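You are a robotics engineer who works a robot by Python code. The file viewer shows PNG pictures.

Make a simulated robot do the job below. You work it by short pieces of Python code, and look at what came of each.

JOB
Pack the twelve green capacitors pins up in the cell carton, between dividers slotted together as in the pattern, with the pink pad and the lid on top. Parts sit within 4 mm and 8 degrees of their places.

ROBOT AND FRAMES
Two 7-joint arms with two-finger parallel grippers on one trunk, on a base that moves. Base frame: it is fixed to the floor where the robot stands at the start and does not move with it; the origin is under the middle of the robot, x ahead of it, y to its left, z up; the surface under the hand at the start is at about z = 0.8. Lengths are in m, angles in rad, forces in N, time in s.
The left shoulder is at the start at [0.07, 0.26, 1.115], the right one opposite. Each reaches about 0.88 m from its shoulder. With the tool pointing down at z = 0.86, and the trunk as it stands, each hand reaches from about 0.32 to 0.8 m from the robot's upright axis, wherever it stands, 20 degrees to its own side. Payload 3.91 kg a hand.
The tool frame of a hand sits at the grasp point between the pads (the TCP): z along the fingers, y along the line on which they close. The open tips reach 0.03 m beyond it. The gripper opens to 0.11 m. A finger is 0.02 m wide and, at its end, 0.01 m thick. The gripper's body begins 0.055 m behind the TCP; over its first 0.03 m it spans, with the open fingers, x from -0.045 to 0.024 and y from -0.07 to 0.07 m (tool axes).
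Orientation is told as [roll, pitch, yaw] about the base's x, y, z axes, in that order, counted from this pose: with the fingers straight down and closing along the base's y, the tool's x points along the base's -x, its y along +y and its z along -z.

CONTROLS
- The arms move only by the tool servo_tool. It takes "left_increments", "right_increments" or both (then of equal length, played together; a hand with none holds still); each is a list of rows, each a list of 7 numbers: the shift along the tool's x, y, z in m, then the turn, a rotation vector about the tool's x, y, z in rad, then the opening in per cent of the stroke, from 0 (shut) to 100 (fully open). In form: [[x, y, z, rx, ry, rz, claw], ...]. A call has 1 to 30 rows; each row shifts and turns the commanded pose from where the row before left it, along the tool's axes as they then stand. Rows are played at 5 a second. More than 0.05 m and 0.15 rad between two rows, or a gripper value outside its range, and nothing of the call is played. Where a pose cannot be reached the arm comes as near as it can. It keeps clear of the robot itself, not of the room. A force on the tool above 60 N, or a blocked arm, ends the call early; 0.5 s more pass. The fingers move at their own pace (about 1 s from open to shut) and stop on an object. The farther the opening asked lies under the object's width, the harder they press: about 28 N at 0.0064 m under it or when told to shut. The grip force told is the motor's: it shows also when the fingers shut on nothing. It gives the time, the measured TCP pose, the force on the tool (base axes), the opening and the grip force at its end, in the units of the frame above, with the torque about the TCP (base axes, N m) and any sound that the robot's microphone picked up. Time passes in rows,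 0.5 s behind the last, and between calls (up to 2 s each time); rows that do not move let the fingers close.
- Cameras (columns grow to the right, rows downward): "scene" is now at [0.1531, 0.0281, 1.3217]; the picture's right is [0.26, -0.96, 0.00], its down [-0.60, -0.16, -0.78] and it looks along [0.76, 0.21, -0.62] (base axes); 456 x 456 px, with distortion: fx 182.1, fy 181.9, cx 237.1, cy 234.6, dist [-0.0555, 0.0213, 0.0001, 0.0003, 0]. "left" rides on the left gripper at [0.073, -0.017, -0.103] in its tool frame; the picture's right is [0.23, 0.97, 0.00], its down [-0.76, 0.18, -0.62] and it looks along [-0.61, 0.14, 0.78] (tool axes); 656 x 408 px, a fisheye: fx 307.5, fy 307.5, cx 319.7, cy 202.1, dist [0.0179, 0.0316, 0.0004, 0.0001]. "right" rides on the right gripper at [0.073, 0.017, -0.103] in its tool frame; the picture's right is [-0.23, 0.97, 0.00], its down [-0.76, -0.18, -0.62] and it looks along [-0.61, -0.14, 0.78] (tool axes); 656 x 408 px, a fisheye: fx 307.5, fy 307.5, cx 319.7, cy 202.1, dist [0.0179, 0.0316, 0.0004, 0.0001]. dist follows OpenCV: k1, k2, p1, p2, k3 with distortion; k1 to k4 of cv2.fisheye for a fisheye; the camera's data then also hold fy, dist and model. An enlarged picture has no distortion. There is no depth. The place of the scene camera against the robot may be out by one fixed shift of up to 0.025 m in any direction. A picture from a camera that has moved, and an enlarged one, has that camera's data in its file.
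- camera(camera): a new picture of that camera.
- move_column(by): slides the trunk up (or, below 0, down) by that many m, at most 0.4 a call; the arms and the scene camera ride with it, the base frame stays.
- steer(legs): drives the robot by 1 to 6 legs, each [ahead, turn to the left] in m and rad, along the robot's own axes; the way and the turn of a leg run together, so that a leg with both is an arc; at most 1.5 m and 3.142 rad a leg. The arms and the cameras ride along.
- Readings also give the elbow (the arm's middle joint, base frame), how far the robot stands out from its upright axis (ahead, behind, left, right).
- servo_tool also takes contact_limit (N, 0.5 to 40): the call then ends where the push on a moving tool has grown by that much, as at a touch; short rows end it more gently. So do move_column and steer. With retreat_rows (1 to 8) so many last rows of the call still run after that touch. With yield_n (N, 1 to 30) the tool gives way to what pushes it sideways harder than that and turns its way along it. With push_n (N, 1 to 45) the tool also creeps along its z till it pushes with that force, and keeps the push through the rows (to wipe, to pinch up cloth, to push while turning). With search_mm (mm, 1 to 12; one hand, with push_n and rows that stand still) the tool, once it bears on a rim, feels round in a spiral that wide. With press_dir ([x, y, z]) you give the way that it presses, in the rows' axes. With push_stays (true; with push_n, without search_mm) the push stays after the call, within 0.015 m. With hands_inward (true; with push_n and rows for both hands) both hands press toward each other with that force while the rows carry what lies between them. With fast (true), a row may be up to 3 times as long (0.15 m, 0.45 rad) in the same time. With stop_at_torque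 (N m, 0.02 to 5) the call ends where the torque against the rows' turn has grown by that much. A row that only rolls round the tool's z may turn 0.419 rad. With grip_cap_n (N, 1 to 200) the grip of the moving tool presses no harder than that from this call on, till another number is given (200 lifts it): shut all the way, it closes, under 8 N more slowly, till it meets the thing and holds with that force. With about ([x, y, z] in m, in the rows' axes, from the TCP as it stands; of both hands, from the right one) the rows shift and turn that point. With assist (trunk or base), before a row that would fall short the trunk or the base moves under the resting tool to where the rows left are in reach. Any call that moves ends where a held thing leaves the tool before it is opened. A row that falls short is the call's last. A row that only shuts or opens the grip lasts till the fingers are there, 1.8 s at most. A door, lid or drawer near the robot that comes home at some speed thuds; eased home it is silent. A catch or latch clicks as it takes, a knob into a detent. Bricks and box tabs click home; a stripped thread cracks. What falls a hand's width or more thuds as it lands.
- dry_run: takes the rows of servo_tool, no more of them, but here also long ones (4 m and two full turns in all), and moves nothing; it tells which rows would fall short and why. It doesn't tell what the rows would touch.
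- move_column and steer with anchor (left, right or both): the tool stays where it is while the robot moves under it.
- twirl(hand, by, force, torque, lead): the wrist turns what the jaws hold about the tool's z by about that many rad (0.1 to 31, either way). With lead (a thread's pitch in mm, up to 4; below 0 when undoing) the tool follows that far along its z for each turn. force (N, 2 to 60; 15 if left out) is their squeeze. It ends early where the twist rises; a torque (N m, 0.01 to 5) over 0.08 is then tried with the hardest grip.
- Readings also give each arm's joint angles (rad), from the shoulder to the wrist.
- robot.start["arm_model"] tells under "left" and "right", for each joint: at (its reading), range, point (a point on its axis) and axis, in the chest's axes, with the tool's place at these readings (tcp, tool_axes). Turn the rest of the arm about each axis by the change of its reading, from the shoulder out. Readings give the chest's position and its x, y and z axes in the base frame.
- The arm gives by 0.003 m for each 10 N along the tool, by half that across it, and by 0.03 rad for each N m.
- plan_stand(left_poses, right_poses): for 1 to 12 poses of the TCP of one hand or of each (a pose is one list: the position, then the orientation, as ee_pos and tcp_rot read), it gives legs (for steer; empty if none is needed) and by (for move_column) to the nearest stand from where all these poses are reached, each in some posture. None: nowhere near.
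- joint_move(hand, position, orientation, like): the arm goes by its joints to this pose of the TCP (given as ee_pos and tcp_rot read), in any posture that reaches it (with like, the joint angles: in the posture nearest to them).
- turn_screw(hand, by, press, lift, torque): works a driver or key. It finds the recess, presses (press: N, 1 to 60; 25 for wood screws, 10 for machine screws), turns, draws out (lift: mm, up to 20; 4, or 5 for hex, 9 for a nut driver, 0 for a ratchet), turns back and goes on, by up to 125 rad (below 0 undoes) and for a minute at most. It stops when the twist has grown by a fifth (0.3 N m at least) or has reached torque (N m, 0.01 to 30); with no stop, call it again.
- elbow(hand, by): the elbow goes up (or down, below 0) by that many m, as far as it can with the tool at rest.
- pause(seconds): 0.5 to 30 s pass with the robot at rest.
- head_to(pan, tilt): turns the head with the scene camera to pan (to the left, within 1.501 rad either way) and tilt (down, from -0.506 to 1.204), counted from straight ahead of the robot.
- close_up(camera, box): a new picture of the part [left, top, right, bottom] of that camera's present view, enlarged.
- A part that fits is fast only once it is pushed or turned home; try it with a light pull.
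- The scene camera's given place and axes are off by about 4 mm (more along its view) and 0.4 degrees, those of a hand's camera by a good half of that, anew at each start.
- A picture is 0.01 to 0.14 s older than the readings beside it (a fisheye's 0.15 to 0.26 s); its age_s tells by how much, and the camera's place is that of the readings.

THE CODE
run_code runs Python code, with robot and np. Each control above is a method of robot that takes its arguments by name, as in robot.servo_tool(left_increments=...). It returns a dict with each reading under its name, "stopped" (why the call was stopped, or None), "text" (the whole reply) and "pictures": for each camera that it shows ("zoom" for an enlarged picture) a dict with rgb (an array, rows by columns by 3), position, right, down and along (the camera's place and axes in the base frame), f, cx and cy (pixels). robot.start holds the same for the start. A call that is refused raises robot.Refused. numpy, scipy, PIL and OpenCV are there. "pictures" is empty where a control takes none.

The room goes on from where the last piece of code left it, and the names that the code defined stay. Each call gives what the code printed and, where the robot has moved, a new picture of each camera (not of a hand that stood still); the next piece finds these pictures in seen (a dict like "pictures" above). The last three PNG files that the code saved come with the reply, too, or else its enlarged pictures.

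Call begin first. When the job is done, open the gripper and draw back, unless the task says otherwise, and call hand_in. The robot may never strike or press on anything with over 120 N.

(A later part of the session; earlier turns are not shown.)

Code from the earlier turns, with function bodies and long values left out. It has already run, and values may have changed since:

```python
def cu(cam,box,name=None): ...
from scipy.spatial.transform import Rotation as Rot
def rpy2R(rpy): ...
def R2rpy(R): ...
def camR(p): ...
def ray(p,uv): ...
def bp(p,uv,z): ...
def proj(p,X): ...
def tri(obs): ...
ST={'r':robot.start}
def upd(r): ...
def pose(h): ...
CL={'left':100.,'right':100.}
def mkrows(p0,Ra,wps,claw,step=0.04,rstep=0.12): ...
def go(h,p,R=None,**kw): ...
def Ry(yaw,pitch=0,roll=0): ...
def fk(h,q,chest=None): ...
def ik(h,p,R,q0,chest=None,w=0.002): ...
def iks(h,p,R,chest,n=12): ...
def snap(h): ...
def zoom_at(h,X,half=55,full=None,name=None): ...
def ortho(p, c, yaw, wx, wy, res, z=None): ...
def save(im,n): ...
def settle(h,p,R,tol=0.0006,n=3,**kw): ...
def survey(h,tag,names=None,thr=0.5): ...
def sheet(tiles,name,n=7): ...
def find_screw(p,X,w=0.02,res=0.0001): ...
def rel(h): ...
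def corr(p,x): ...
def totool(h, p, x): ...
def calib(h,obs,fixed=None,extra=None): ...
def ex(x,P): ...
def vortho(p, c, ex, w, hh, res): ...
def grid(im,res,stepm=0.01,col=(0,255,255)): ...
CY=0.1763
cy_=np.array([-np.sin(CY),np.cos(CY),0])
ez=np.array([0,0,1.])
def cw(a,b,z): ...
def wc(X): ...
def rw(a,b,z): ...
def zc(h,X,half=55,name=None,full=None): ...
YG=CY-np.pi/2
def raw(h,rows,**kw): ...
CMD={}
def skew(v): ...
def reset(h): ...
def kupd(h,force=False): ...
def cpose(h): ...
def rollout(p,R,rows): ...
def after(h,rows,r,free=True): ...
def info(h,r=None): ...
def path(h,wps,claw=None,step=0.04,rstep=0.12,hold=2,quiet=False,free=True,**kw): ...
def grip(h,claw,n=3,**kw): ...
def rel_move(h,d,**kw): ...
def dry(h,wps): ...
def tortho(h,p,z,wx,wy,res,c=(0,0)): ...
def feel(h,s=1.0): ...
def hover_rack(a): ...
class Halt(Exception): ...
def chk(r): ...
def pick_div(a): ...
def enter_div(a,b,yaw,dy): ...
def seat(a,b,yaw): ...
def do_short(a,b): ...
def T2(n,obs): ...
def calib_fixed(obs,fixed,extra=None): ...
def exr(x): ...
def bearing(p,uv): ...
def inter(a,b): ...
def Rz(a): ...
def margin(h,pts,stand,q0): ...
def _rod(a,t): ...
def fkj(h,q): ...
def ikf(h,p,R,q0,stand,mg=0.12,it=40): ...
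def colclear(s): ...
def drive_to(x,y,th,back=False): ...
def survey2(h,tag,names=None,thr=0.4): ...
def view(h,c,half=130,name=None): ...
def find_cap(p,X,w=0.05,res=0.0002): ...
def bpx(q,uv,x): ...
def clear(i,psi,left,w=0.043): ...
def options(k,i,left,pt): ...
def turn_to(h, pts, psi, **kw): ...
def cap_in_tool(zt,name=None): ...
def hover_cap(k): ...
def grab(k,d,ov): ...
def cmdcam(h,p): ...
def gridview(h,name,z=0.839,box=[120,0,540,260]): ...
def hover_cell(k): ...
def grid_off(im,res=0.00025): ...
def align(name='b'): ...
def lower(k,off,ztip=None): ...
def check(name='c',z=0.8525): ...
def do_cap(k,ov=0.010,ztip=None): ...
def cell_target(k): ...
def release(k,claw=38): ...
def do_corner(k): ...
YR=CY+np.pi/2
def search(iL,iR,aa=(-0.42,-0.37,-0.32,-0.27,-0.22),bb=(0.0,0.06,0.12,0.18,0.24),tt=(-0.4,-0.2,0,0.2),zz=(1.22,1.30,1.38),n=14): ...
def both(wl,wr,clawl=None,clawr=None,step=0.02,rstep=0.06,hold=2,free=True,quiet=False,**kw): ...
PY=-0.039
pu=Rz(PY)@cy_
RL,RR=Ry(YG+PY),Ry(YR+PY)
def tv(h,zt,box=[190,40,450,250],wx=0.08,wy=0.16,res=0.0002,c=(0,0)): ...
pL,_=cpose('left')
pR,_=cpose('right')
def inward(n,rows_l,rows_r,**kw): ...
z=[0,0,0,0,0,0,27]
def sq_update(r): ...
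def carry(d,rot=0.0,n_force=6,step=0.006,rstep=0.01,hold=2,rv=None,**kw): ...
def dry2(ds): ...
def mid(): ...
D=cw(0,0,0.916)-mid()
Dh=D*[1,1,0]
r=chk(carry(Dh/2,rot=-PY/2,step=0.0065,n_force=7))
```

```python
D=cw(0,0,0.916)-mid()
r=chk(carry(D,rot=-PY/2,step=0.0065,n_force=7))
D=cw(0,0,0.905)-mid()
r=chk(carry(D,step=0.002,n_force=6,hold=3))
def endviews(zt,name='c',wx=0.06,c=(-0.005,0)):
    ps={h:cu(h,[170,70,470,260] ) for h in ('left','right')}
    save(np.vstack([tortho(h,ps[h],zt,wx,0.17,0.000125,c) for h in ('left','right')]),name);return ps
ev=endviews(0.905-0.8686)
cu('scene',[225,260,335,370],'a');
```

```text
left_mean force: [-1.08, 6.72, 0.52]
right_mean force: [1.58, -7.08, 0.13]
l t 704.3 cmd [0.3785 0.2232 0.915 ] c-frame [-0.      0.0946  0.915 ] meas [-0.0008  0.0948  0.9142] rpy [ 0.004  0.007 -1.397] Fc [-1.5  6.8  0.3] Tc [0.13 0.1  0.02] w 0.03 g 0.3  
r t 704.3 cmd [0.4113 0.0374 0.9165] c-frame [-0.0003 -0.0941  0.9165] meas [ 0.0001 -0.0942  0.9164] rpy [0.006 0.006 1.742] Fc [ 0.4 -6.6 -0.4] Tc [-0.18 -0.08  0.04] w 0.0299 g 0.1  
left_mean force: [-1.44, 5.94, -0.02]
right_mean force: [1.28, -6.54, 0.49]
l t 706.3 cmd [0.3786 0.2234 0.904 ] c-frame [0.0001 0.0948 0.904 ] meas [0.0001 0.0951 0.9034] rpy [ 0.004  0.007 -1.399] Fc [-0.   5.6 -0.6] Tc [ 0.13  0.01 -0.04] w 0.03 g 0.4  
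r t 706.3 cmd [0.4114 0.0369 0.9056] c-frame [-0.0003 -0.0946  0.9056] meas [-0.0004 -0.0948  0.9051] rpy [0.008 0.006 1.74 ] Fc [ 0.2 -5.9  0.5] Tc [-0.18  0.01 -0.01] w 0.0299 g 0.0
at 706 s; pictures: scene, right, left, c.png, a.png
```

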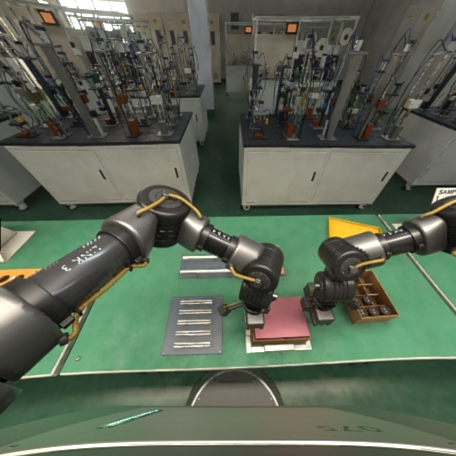

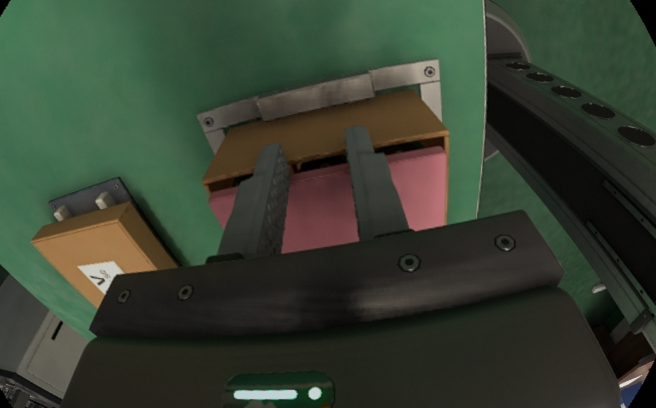

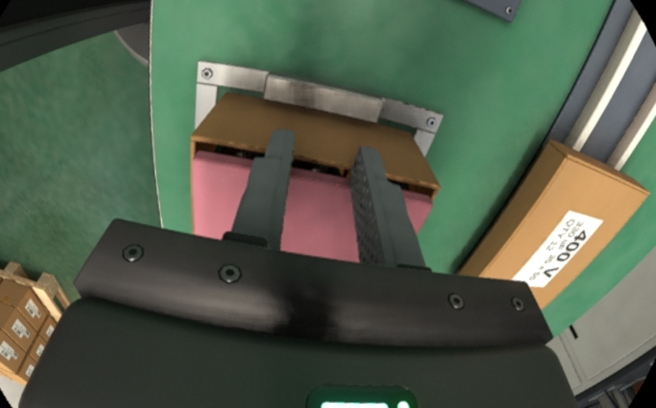

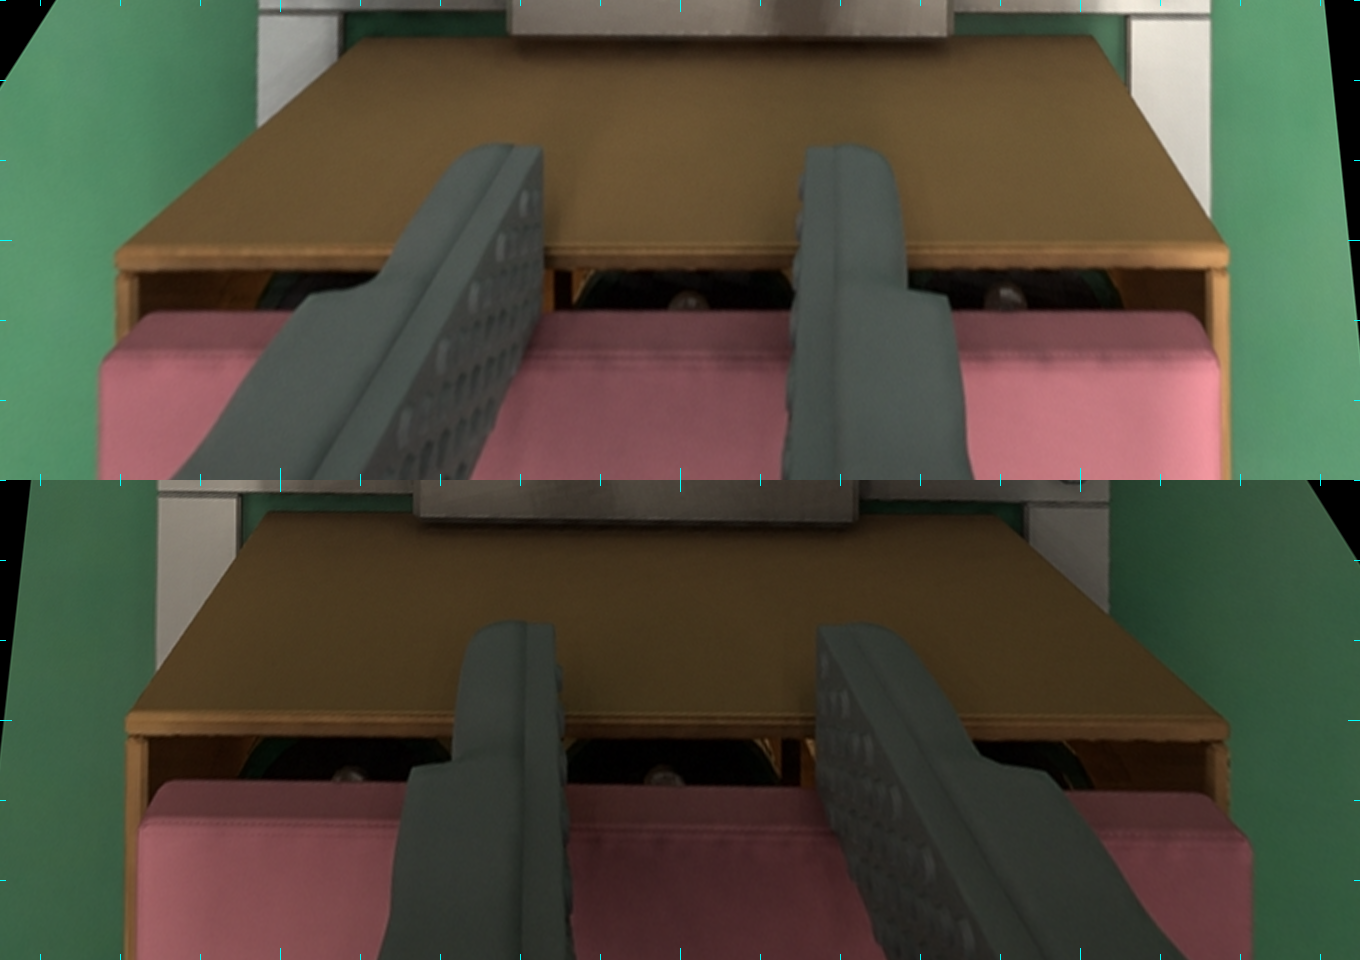

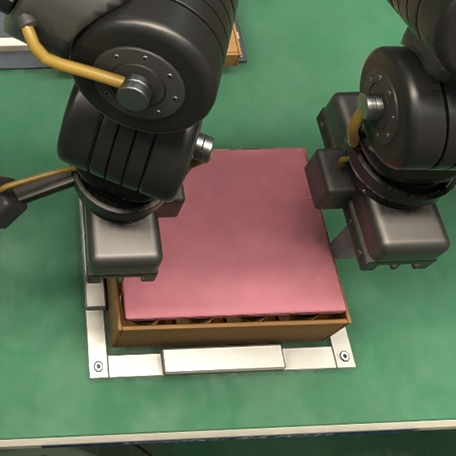

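```python
r=chk(carry([0,0,-0.0044],step=0.0015,n_force=5,hold=3))
pL,RL_=cpose('left');pR,RR_=cpose('right')
r=both((pL+cy_*0.006,RL_),(pR-cy_*0.006,RR_),step=0.003,hold=4)
print(r['text'].split('head pan')[1])
ev=endviews(0.9005-0.8686,c=(-0.01,0))
cu('scene',[225,260,335,370],'a');
```

```text
left_mean force: [-0.7, 5.27, 3.19]
right_mean force: [0.89, -5.36, 0.01]
l t 707.7 cmd [0.3789 0.2228 0.8998] c-frame [0.0003 0.0941 0.8998] meas [0.0011 0.0936 0.9006] rpy [ 0.002  0.006 -1.399] Fc [-0.6  4.8  2.8] Tc [ 0.11  0.06 -0.03] w 0.03 g 0.5  
r t 707.7 cmd [0.4117 0.0363 0.9011] c-frame [-0.0001 -0.0952  0.9011] meas [ 0.0005 -0.0957  0.9006] rpy [0.008 0.004 1.74 ] Fc [-0.2 -4.6 -0.8] Tc [-0.15  0.03  0.05] w 0.0299 g 0.1  
l t 709.2 cmd [0.378  0.2272 0.8999] c-frame [0.0002 0.0986 0.8999] meas [-0.0005  0.0963  0.9002] rpy [ 0.002 -0.003 -1.396] Fc [ 0.6 -1.8  3.8] Tc [-0.1   0.08  0.04] w 0.0297 g 0.0  
r t 709.2 cmd [0.4124 0.0313 0.9009] c-frame [-0.0003 -0.1003  0.9009] meas [-0.0008 -0.0988  0.9001] rpy [ 0.006 -0.004  1.74 ] Fc [-0.2  0.5  1.2] Tc [ 0.02 -0.02  0.03] w 0.0299 g 0.1  
, tilt: [0.0, 0.85]
at 709 s; pictures: scene, right, left, c.png, a.png
```

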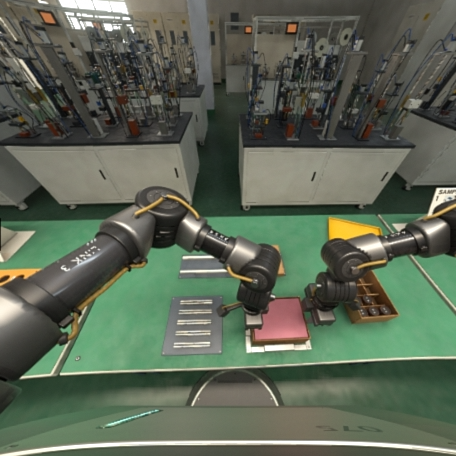

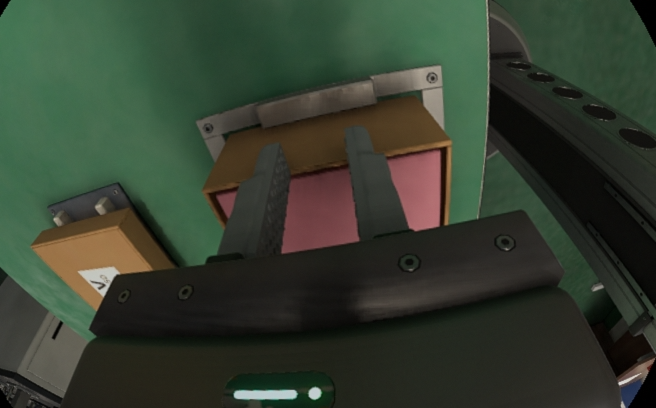

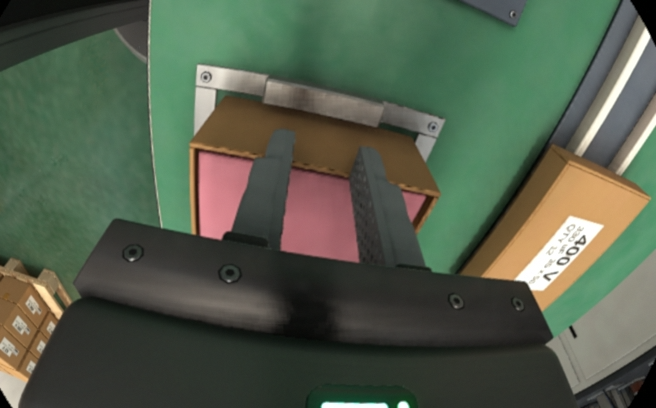

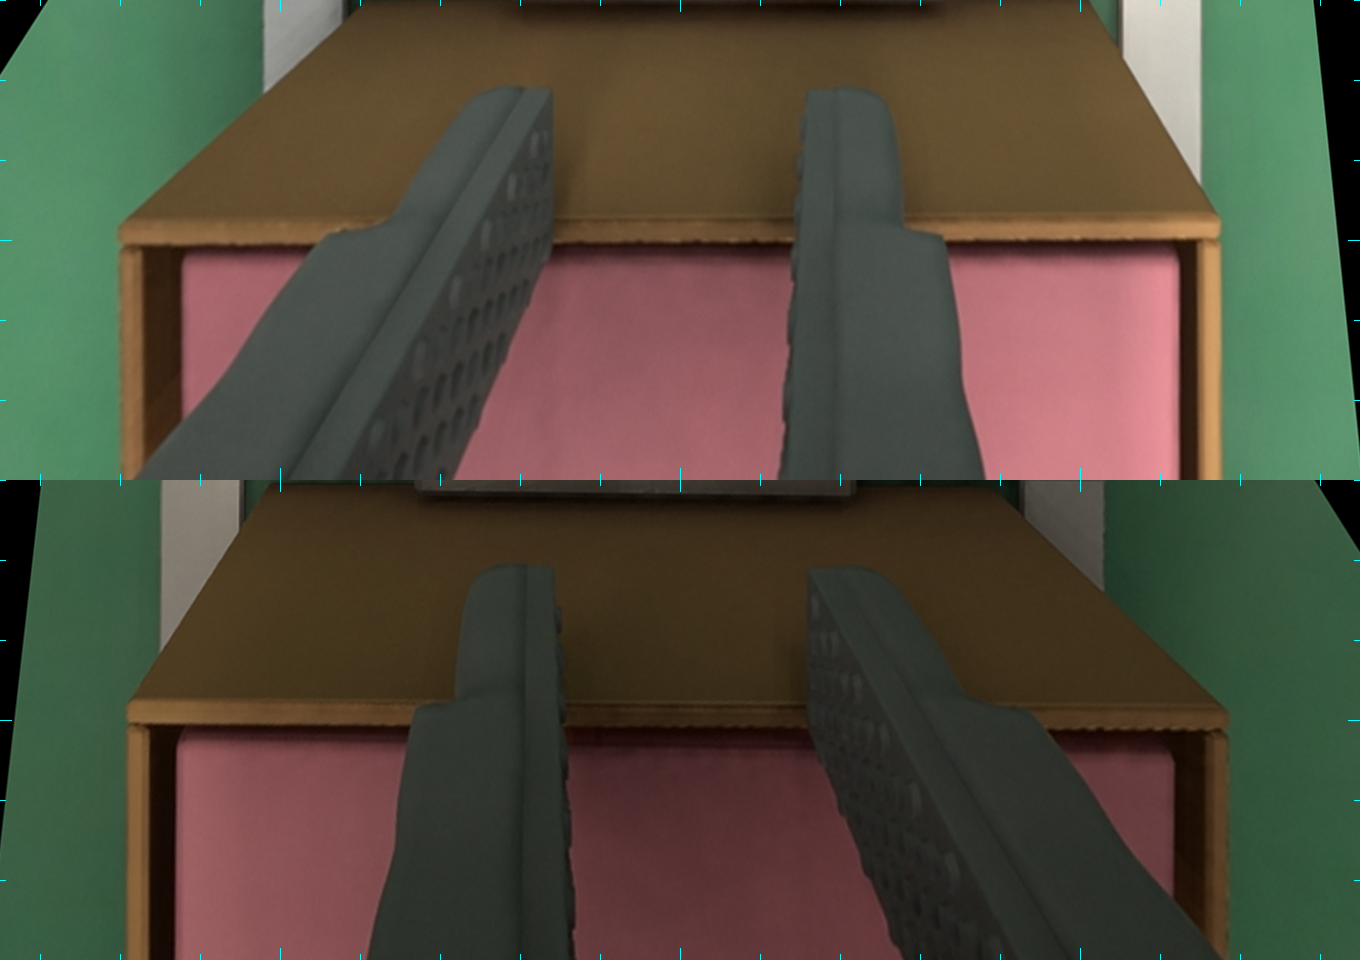

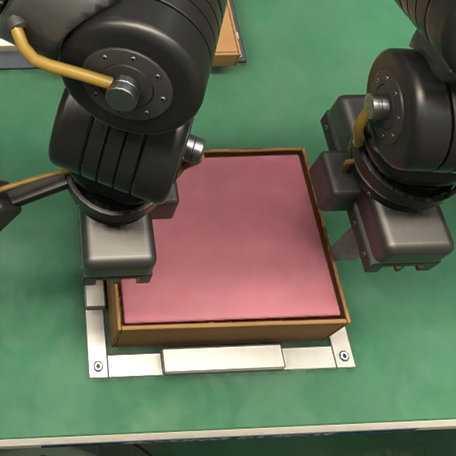

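```python
pL,RL_=cpose('left');pR,RR_=cpose('right')
both((pL+ez*0.01,RL_),(pR+ez*0.01,RR_),step=0.004,quiet=True)
both((cw(0,0.16,1.02),Ry(YG)),(cw(0,-0.16,1.02),Ry(YR)),100,100,step=0.03)
go('left',cw(0,0.06,1.02),Ry(YG),hold=3)
va=cmdcam('left',cu('left',[190,0,440,230],'a'))
go('left',cw(0,0.20,1.04),Ry(YG),quiet=True)
go('right',cw(0,-0.06,1.02),Ry(YR),hold=3)
vb=cmdcam('right',cu('right',[200,0,450,230],'b'))
save(np.hstack([grid(ortho(p,cw(0,0,0.8695),CY,0.15,0.2,0.00025)[0],0.00025) for p in (va,vb)]),'c')
```

```text
l t 712.1 cmd [0.3669 0.2879 1.0199] c-frame [-0.0001  0.1603  1.0199] meas [-0.0004  0.1612  1.0195] rpy [-0.001 -0.003 -1.395] Fc [ 0.6 -0.7  0. ] Tc [ 0.   -0.03  0.03] w 0.1098 g 0.1  
r t 712.1 cmd [ 0.4231 -0.0274  1.02  ] c-frame [-0.0001 -0.1599  1.02  ] meas [-0.0004 -0.1594  1.0202] rpy [ 0.001 -0.009  1.747] Fc [ 0.3  0.2 -0.7] Tc [-0.03  0.04 -0.02] w 0.11 g 0.1  
l t 713.7 cmd [0.3843 0.1889 1.0197] c-frame [-0.0003  0.0598  1.0197] meas [-0.0014  0.059   1.0187] rpy [-0.001 -0.003 -1.395] Fc [ 0.  -0.5  1.1] Tc [ 0.01 -0.01 -0.02] w 0.1098 g 0.0  
r t 716.9 cmd [0.4056 0.0712 1.02  ] c-frame [ 0.     -0.0598  1.02  ] meas [ 0.0001 -0.0591  1.02  ] rpy [ 0.001 -0.009  1.747] Fc [ 0.1 -0.8  0.2] Tc [-0.   -0.02  0.01] w 0.11 g 0.0
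at 717 s; pictures: scene, right, left, a.png, b.png, c.png
```

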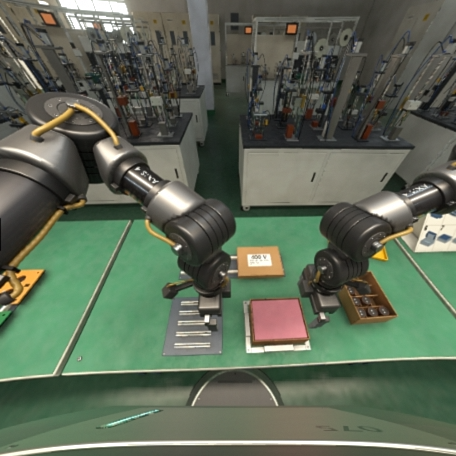

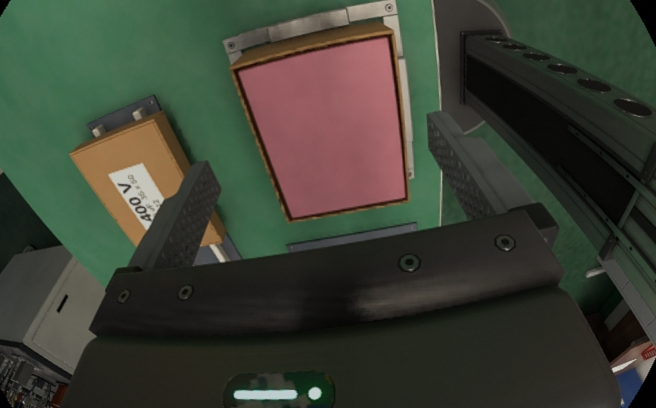

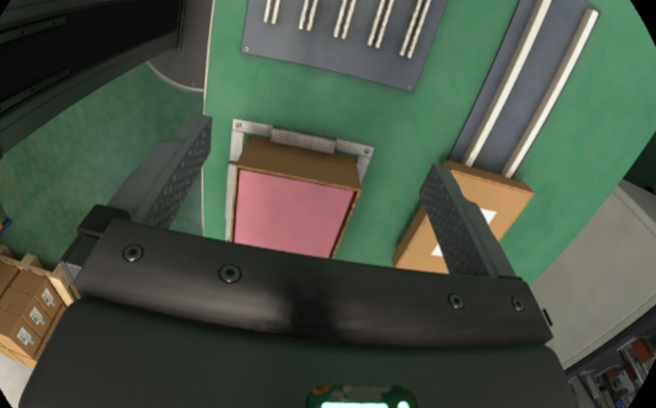

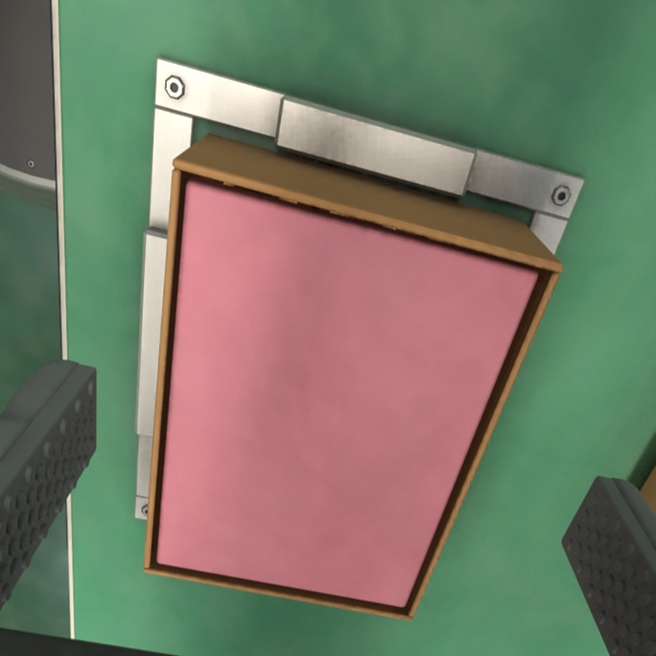

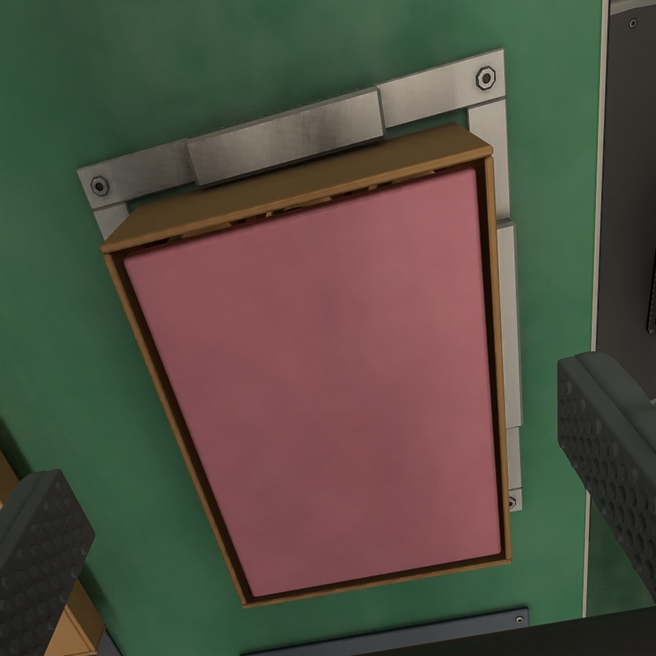

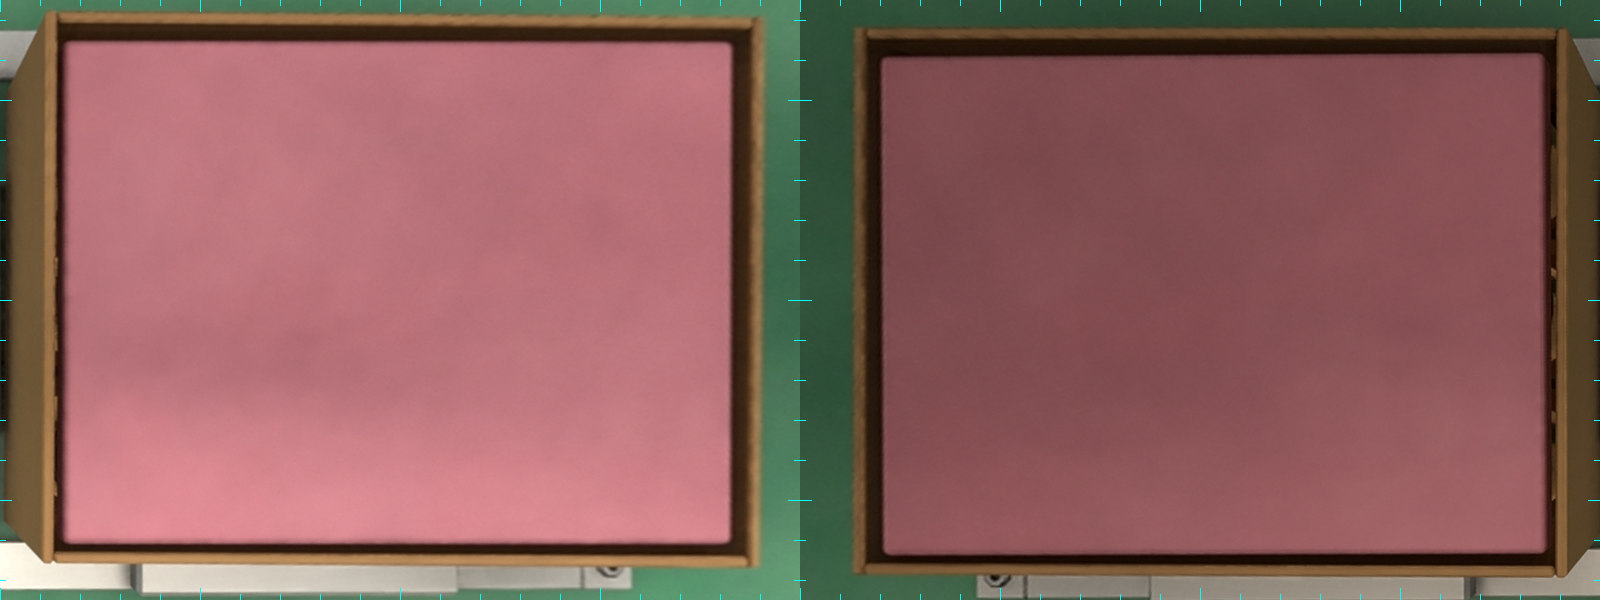

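```python
both((cw(0.25,0.17,0.99),Ry(YG)),(cw(0.25,-0.10,0.99),Ry(YR)),step=0.03,quiet=True)
both((cw(0.25,0.15,0.95),Ry(YG)),(cw(0.25,-0.085,0.95),Ry(YR)),30,30,hold=4)
print(ST['r']['left_joint angles'],ST['r']['right_joint angles'])
ll=cmdcam('left',cu('left',[180,0,480,260],'a'));lr=cmdcam('right',cu('right',[170,0,470,260],'b'))
save(np.hstack([grid(ortho(p,cw(0.25,0.032,0.8445),CY,0.18,0.24,0.0003)[0],0.0003) for p in (ll,lr)]),'c')
```

```text
l t 721.2 cmd [0.6151 0.3218 0.9498] c-frame [0.2502 0.1501 0.9498] meas [0.2509 0.1505 0.9491] rpy [ 0.    -0.003 -1.396] Fc [ 1.1 -0.4 -0.3] Tc [0.01 0.02 0.01] w 0.0331 g 0.0  
r t 721.2 cmd [0.6564 0.0903 0.9499] c-frame [ 0.2503 -0.085   0.9499] meas [ 0.2512 -0.085   0.9497] rpy [-0.001 -0.009  1.747] Fc [ 0.1 -0.4 -0.4] Tc [-0.03 -0.    0.  ] w 0.0454 g 0.3  
[1.56, -0.133, -2.136, 1.038, -1.063, 0.269, 1.283] [1.562, 0.351, -2.051, 1.309, -1.093, 0.117, 0.951]
at 721 s; pictures: scene, right, left, a.png, b.png, c.png
```

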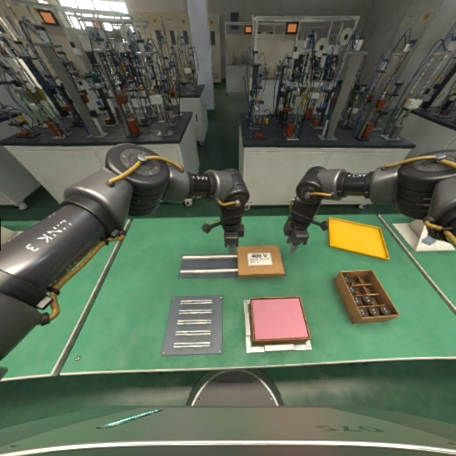

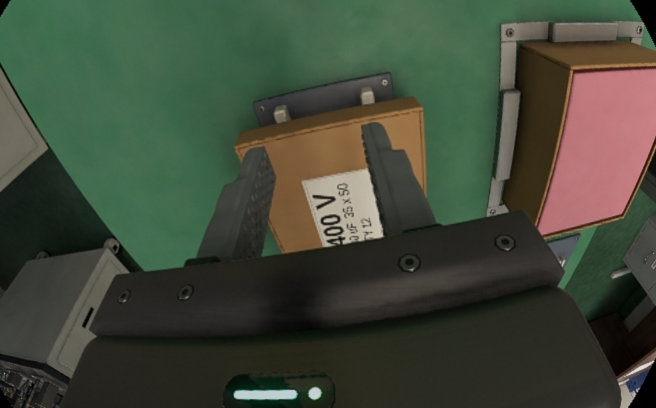

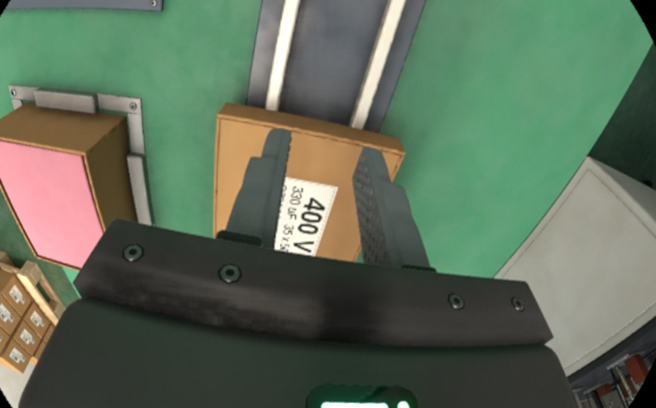

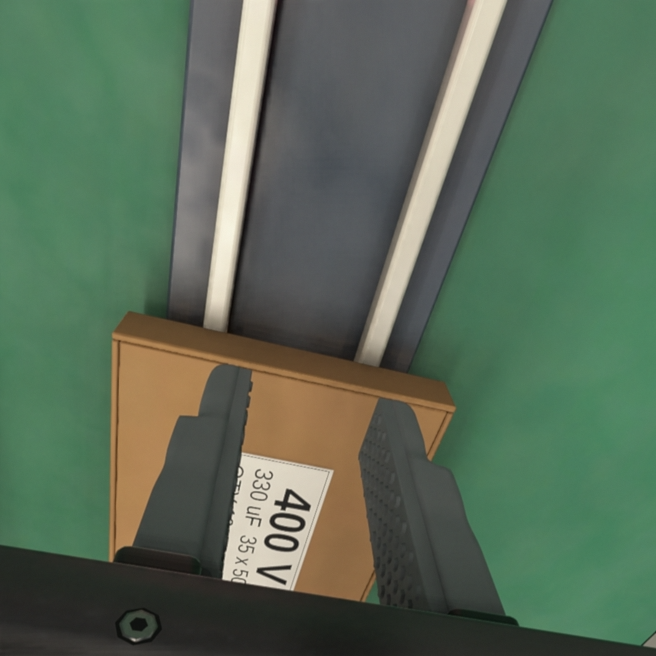

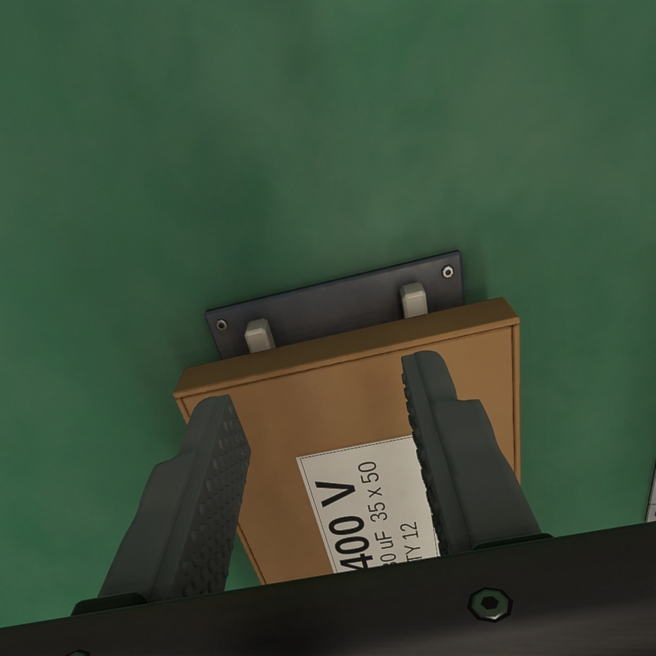

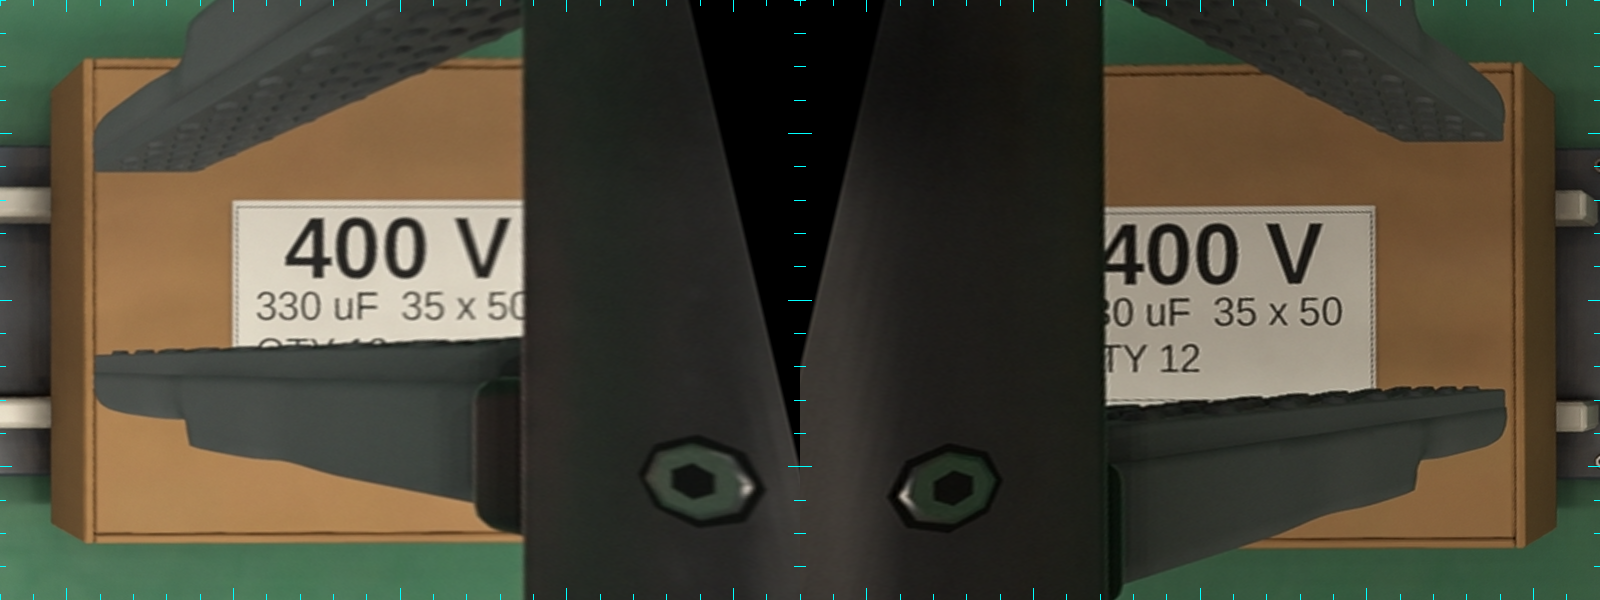

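```python
LC=cw(0.249,0.031,0);D0=0.094+0.010+0.006;RL,RR=Ry(YG),Ry(YR)
both((LC+cy_*D0+ez*0.91,RL),(LC-cy_*D0+ez*0.91,RR),quiet=True)
chk(both((LC+cy_*D0+ez*0.885,RL),(LC-cy_*D0+ez*0.885,RR),step=0.01,contact_limit=3,quiet=True))
chk(both((LC+cy_*D0+ez*0.857,RL),(LC-cy_*D0+ez*0.857,RR),step=0.004,contact_limit=3,hold=3))
def endviews(zt,name='c',wx=0.06,c=(-0.005,0)):
    ps={h:cu(h,[140,70,500,270] ) for h in ('left','right')}
    save(np.vstack([tortho(h,ps[h],zt,wx,0.18,0.000125,c) for h in ('left','right')]),name);return ps
ev=endviews(0.857-0.8445,c=(-0.01,0))
```

```text
l t 726.6 cmd [0.6156 0.3125 0.8571] c-frame [0.249  0.1409 0.8571] meas [0.2492 0.1407 0.8577] rpy [ 0.    -0.003 -1.396] Fc [-0.1  0.   0.1] Tc [-0.02  0.   -0.01] w 0.0331 g 0.0  
r t 726.6 cmd [0.654  0.0961 0.8568] c-frame [ 0.2489 -0.0789  0.8568] meas [ 0.2485 -0.0782  0.8556] rpy [ 0.001 -0.009  1.747] Fc [ 0.1 -0.1  0.3] Tc [-0.02 -0.03  0.03] w 0.0328 g 0.0
at 727 s; pictures: scene, right, left, c.png
```

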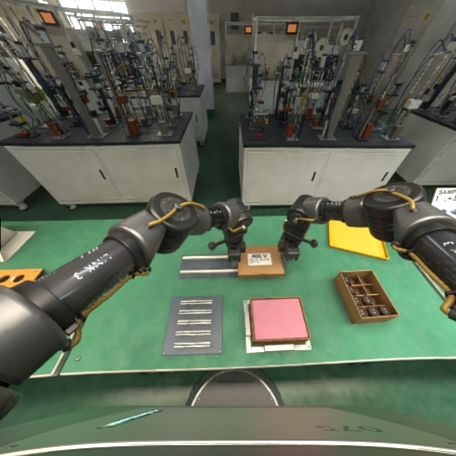

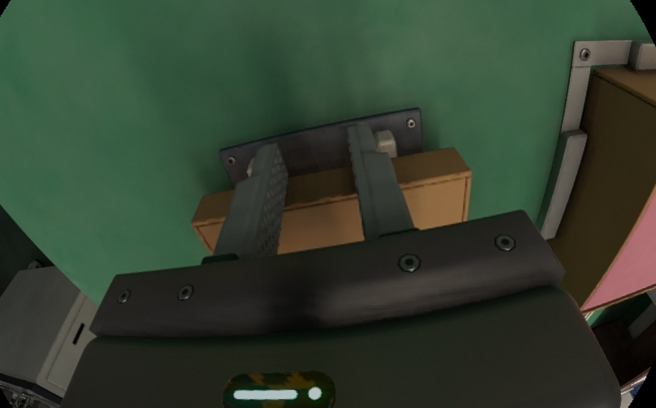

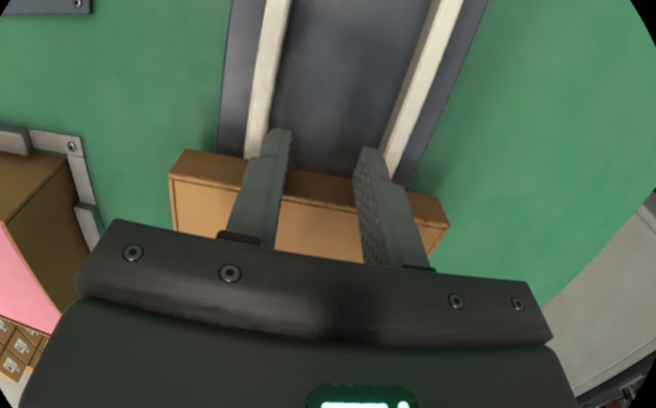

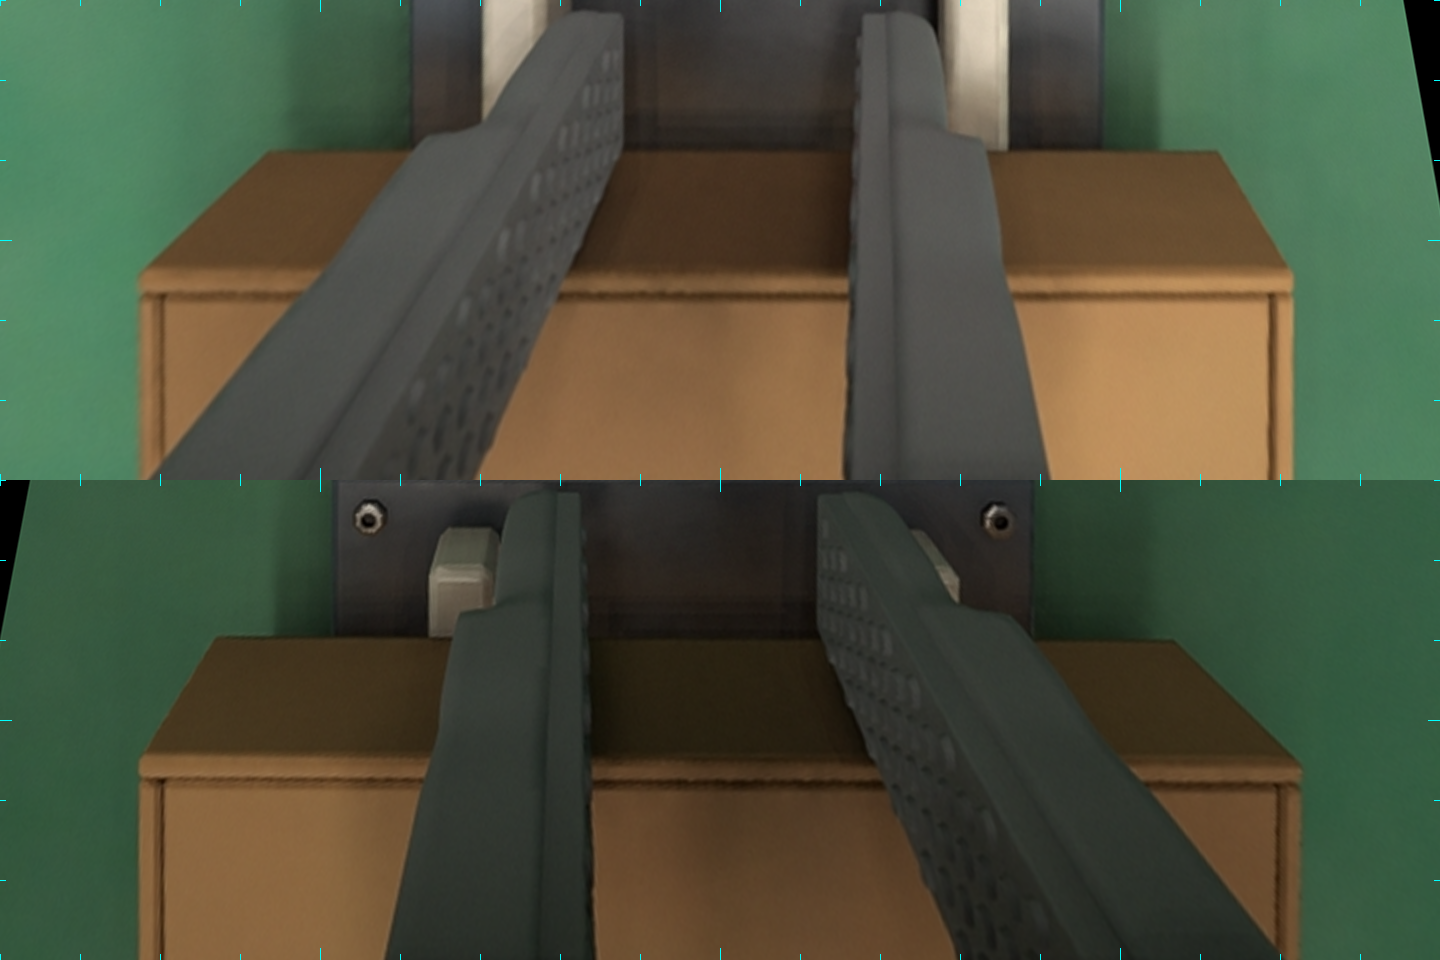

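```python
pL,_=cpose('left');pR,_=cpose('right')
both((pL-cy_*0.0036,RL),(pR+cy_*0.0044,RR),step=0.001,contact_limit=3,free=False)
z=[0,0,0,0,0,0,30]
r=inward(8,[z]*12,[z]*12);sq_update(r);info('left');info('right')
r=chk(carry([0,0,0.012],step=0.002,n_force=8))
ev=endviews(0.0135,c=(-0.01,0))
cu('scene',[215,220,305,310],'a');
```

```text
l t 728.2 cmd [0.6162 0.309  0.8571] c-frame [0.249  0.1373 0.8571] meas [0.2482 0.138  0.8562] rpy [ 0.    -0.003 -1.396] Fc [-0.4 -0.9  0.2] Tc [-0.01 -0.01  0.  ] w 0.0331 g 0.0  
r t 728.2 cmd [0.6532 0.1004 0.8568] c-frame [ 0.2489 -0.0745  0.8568] meas [ 0.2505 -0.0731  0.8559] rpy [ 0.001 -0.009  1.747] Fc [ 0.6 -0.9  0.3] Tc [-0.02 -0.02 -0.01] w 0.0328 g 0.2  
l t 730.9 cmd [0.6162 0.3083 0.8571] c-frame [0.2489 0.1366 0.8571] meas [0.2483 0.1359 0.8575] rpy [-0.003  0.004 -1.394] Fc [0.2 8.7 0.9] Tc [ 0.12  0.03 -0.06] w 0.0335 g 0.6  
r t 730.9 cmd [0.6529 0.1016 0.8567] c-frame [ 0.2488 -0.0732  0.8567] meas [ 0.2482 -0.072   0.8566] rpy [-0.001  0.002  1.743] Fc [-0.1 -7.7  0.8] Tc [-0.13 -0.02 -0.02] w 0.0328 g 0.1  
left_mean force: [-1.57, 8.5, -0.14]
right_mean force: [1.61, -7.97, 0.0]
l t 732.6 cmd [0.6164 0.3075 0.8692] c-frame [0.2489 0.1359 0.8692] meas [0.2492 0.1353 0.8696] rpy [-0.003  0.005 -1.394] Fc [0.7 8.  0.2] Tc [ 0.15  0.02 -0.01] w 0.0335 g 0.2  
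r t 732.6 cmd [0.6529 0.1022 0.8686] c-frame [ 0.2489 -0.0727  0.8686] meas [ 0.2494 -0.0723  0.8675] rpy [0.    0.002 1.745] Fc [-0.2 -6.6 -0.4] Tc [-0.15 -0.01 -0.03] w 0.0328 g 0.1
at 733 s; pictures: scene, right, left, c.png, a.png
```

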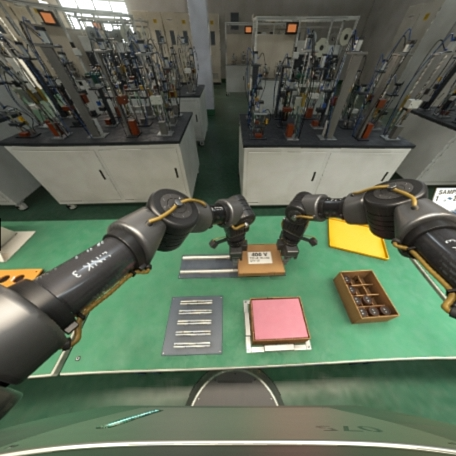

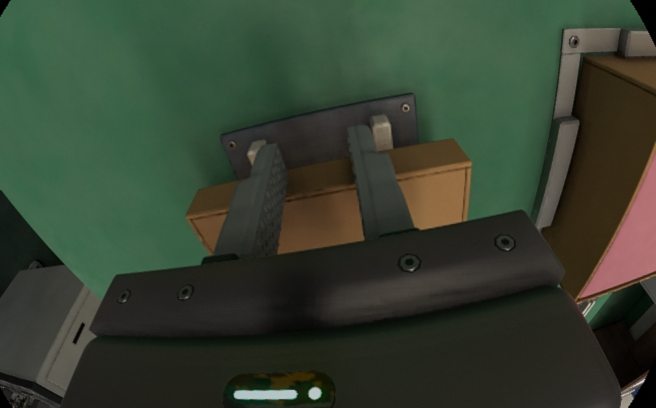

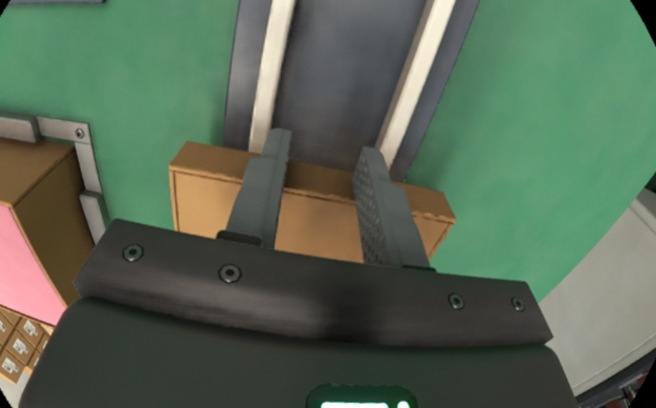

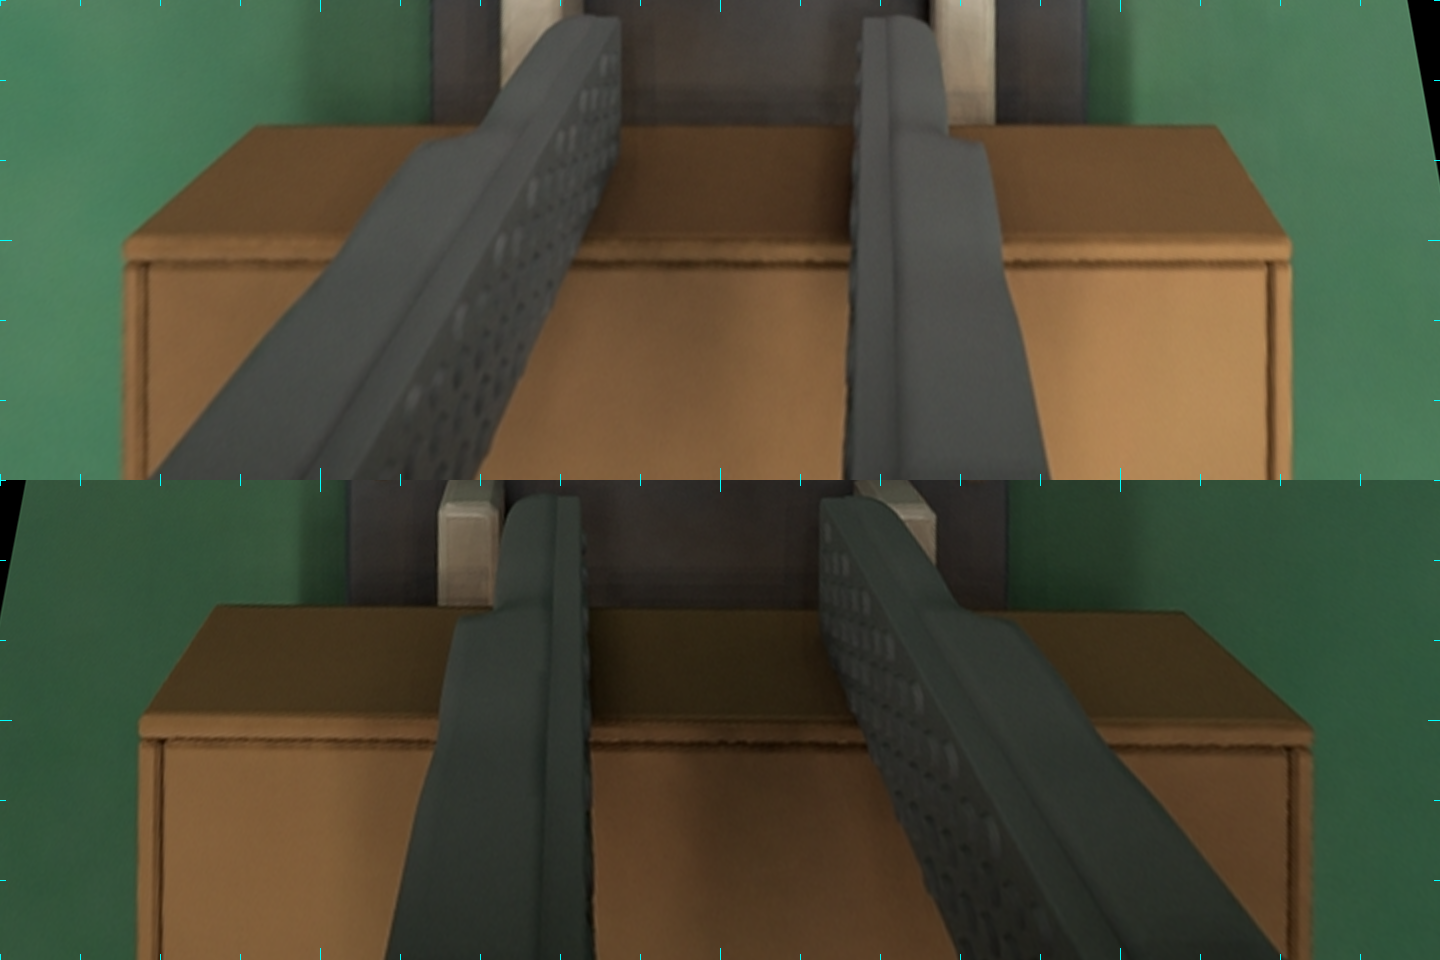

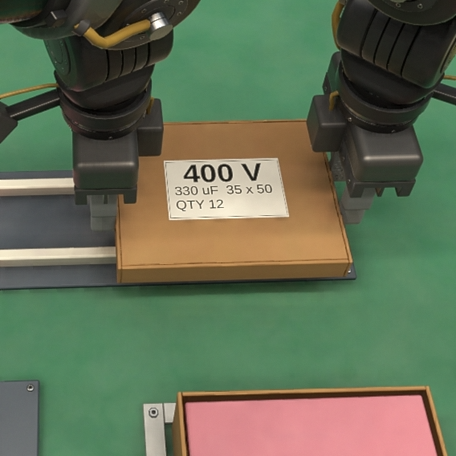

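```python
D=cw(0,0,0.93)-mid();Dh=D*[1,1,0]
dry2([[0,0,D[2]]]+[Dh/8]*8+[[0,0,-0.022]]*2)
r=chk(carry([0,0,D[2]],step=0.005,n_force=8))
r=chk(carry(Dh/2,step=0.006,n_force=8))
r=chk(carry(cw(0,0,0.93)-mid(),step=0.006,n_force=8))
r=chk(carry(cw(0,0,0.921)-mid(),step=0.002,n_force=8,hold=4))
ev=endviews(0.921-0.870,c=(0.0,0))
cu('scene',[225,255,335,365],'a');
```

```text
every row is in reach
left_mean force: [-1.19, 7.61, 0.1]
right_mean force: [1.46, -7.84, -0.26]
l t 736.1 cmd [0.6165 0.3075 0.9302] c-frame [0.2491 0.1358 0.9302] meas [0.2497 0.1358 0.9295] rpy [-0.003  0.005 -1.394] Fc [-0.7  7.7  0.9] Tc [ 0.16 -0.01 -0.05] w 0.0335 g 0.5  
r t 736.1 cmd [0.6528 0.1023 0.9296] c-frame [ 0.2488 -0.0726  0.9296] meas [ 0.2483 -0.0725  0.9295] rpy [0.    0.002 1.743] Fc [-0.2 -8.  -0.4] Tc [-0.19  0.01  0.01] w 0.0328 g 0.2  
left_mean force: [-1.42, 7.11, -0.05]
right_mean force: [0.75, -6.73, -0.03]
l t 740.9 cmd [0.4966 0.2701 0.93  ] c-frame [0.1245 0.12   0.93  ] meas [0.1242 0.12   0.9297] rpy [-0.003  0.005 -1.394] Fc [ 0.1  6.6 -0.7] Tc [ 0.15  0.   -0.01] w 0.0335 g 0.6  
r t 740.9 cmd [0.5335 0.0643 0.9295] c-frame [ 0.1247 -0.0891  0.9295] meas [ 0.1258 -0.0896  0.9293] rpy [0.    0.002 1.745] Fc [ 0.5 -7.2 -0.7] Tc [-0.12  0.01  0.04] w 0.0328 g 0.0  
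left_mean force: [-1.52, 7.84, -0.17]
right_mean force: [1.38, -7.94, -0.08]
l t 745.6 cmd [0.3768 0.234  0.93  ] c-frame [0.0003 0.1055 0.93  ] meas [0.0011 0.106  0.9293] rpy [-0.003  0.005 -1.396] Fc [0.4 7.4 0.5] Tc [0.15 0.04 0.01] w 0.0335 g 0.1  
r t 745.6 cmd [0.4139 0.0277 0.9298] c-frame [ 0.0006 -0.1041  0.9298] meas [ 0.0016 -0.1038  0.9298] rpy [0.    0.002 1.746] Fc [-0.8 -7.4  0.1] Tc [-0.15 -0.03  0.01] w 0.0329 g 0.1  
left_mean force: [-1.45, 7.9, -0.21]
right_mean force: [1.92, -7.69, -0.35]
l t 747.6 cmd [0.3766 0.2331 0.9212] c-frame [-0.0002  0.1046  0.9212] meas [-0.0002  0.1045  0.9213] rpy [-0.003  0.005 -1.396] Fc [0.3 8.  0.4] Tc [0.13 0.03 0.  ] w 0.0335 g 0.3  
r t 747.6 cmd [0.4136 0.0273 0.9207] c-frame [ 0.0002 -0.1044  0.9207] meas [ 0.0002 -0.1042  0.9201] rpy [0.001 0.002 1.745] Fc [-0.1 -7.3  0.8] Tc [-0.16 -0.02 -0.07] w 0.0329 g 0.0
at 748 s; pictures: scene, right, left, c.png, a.png
```

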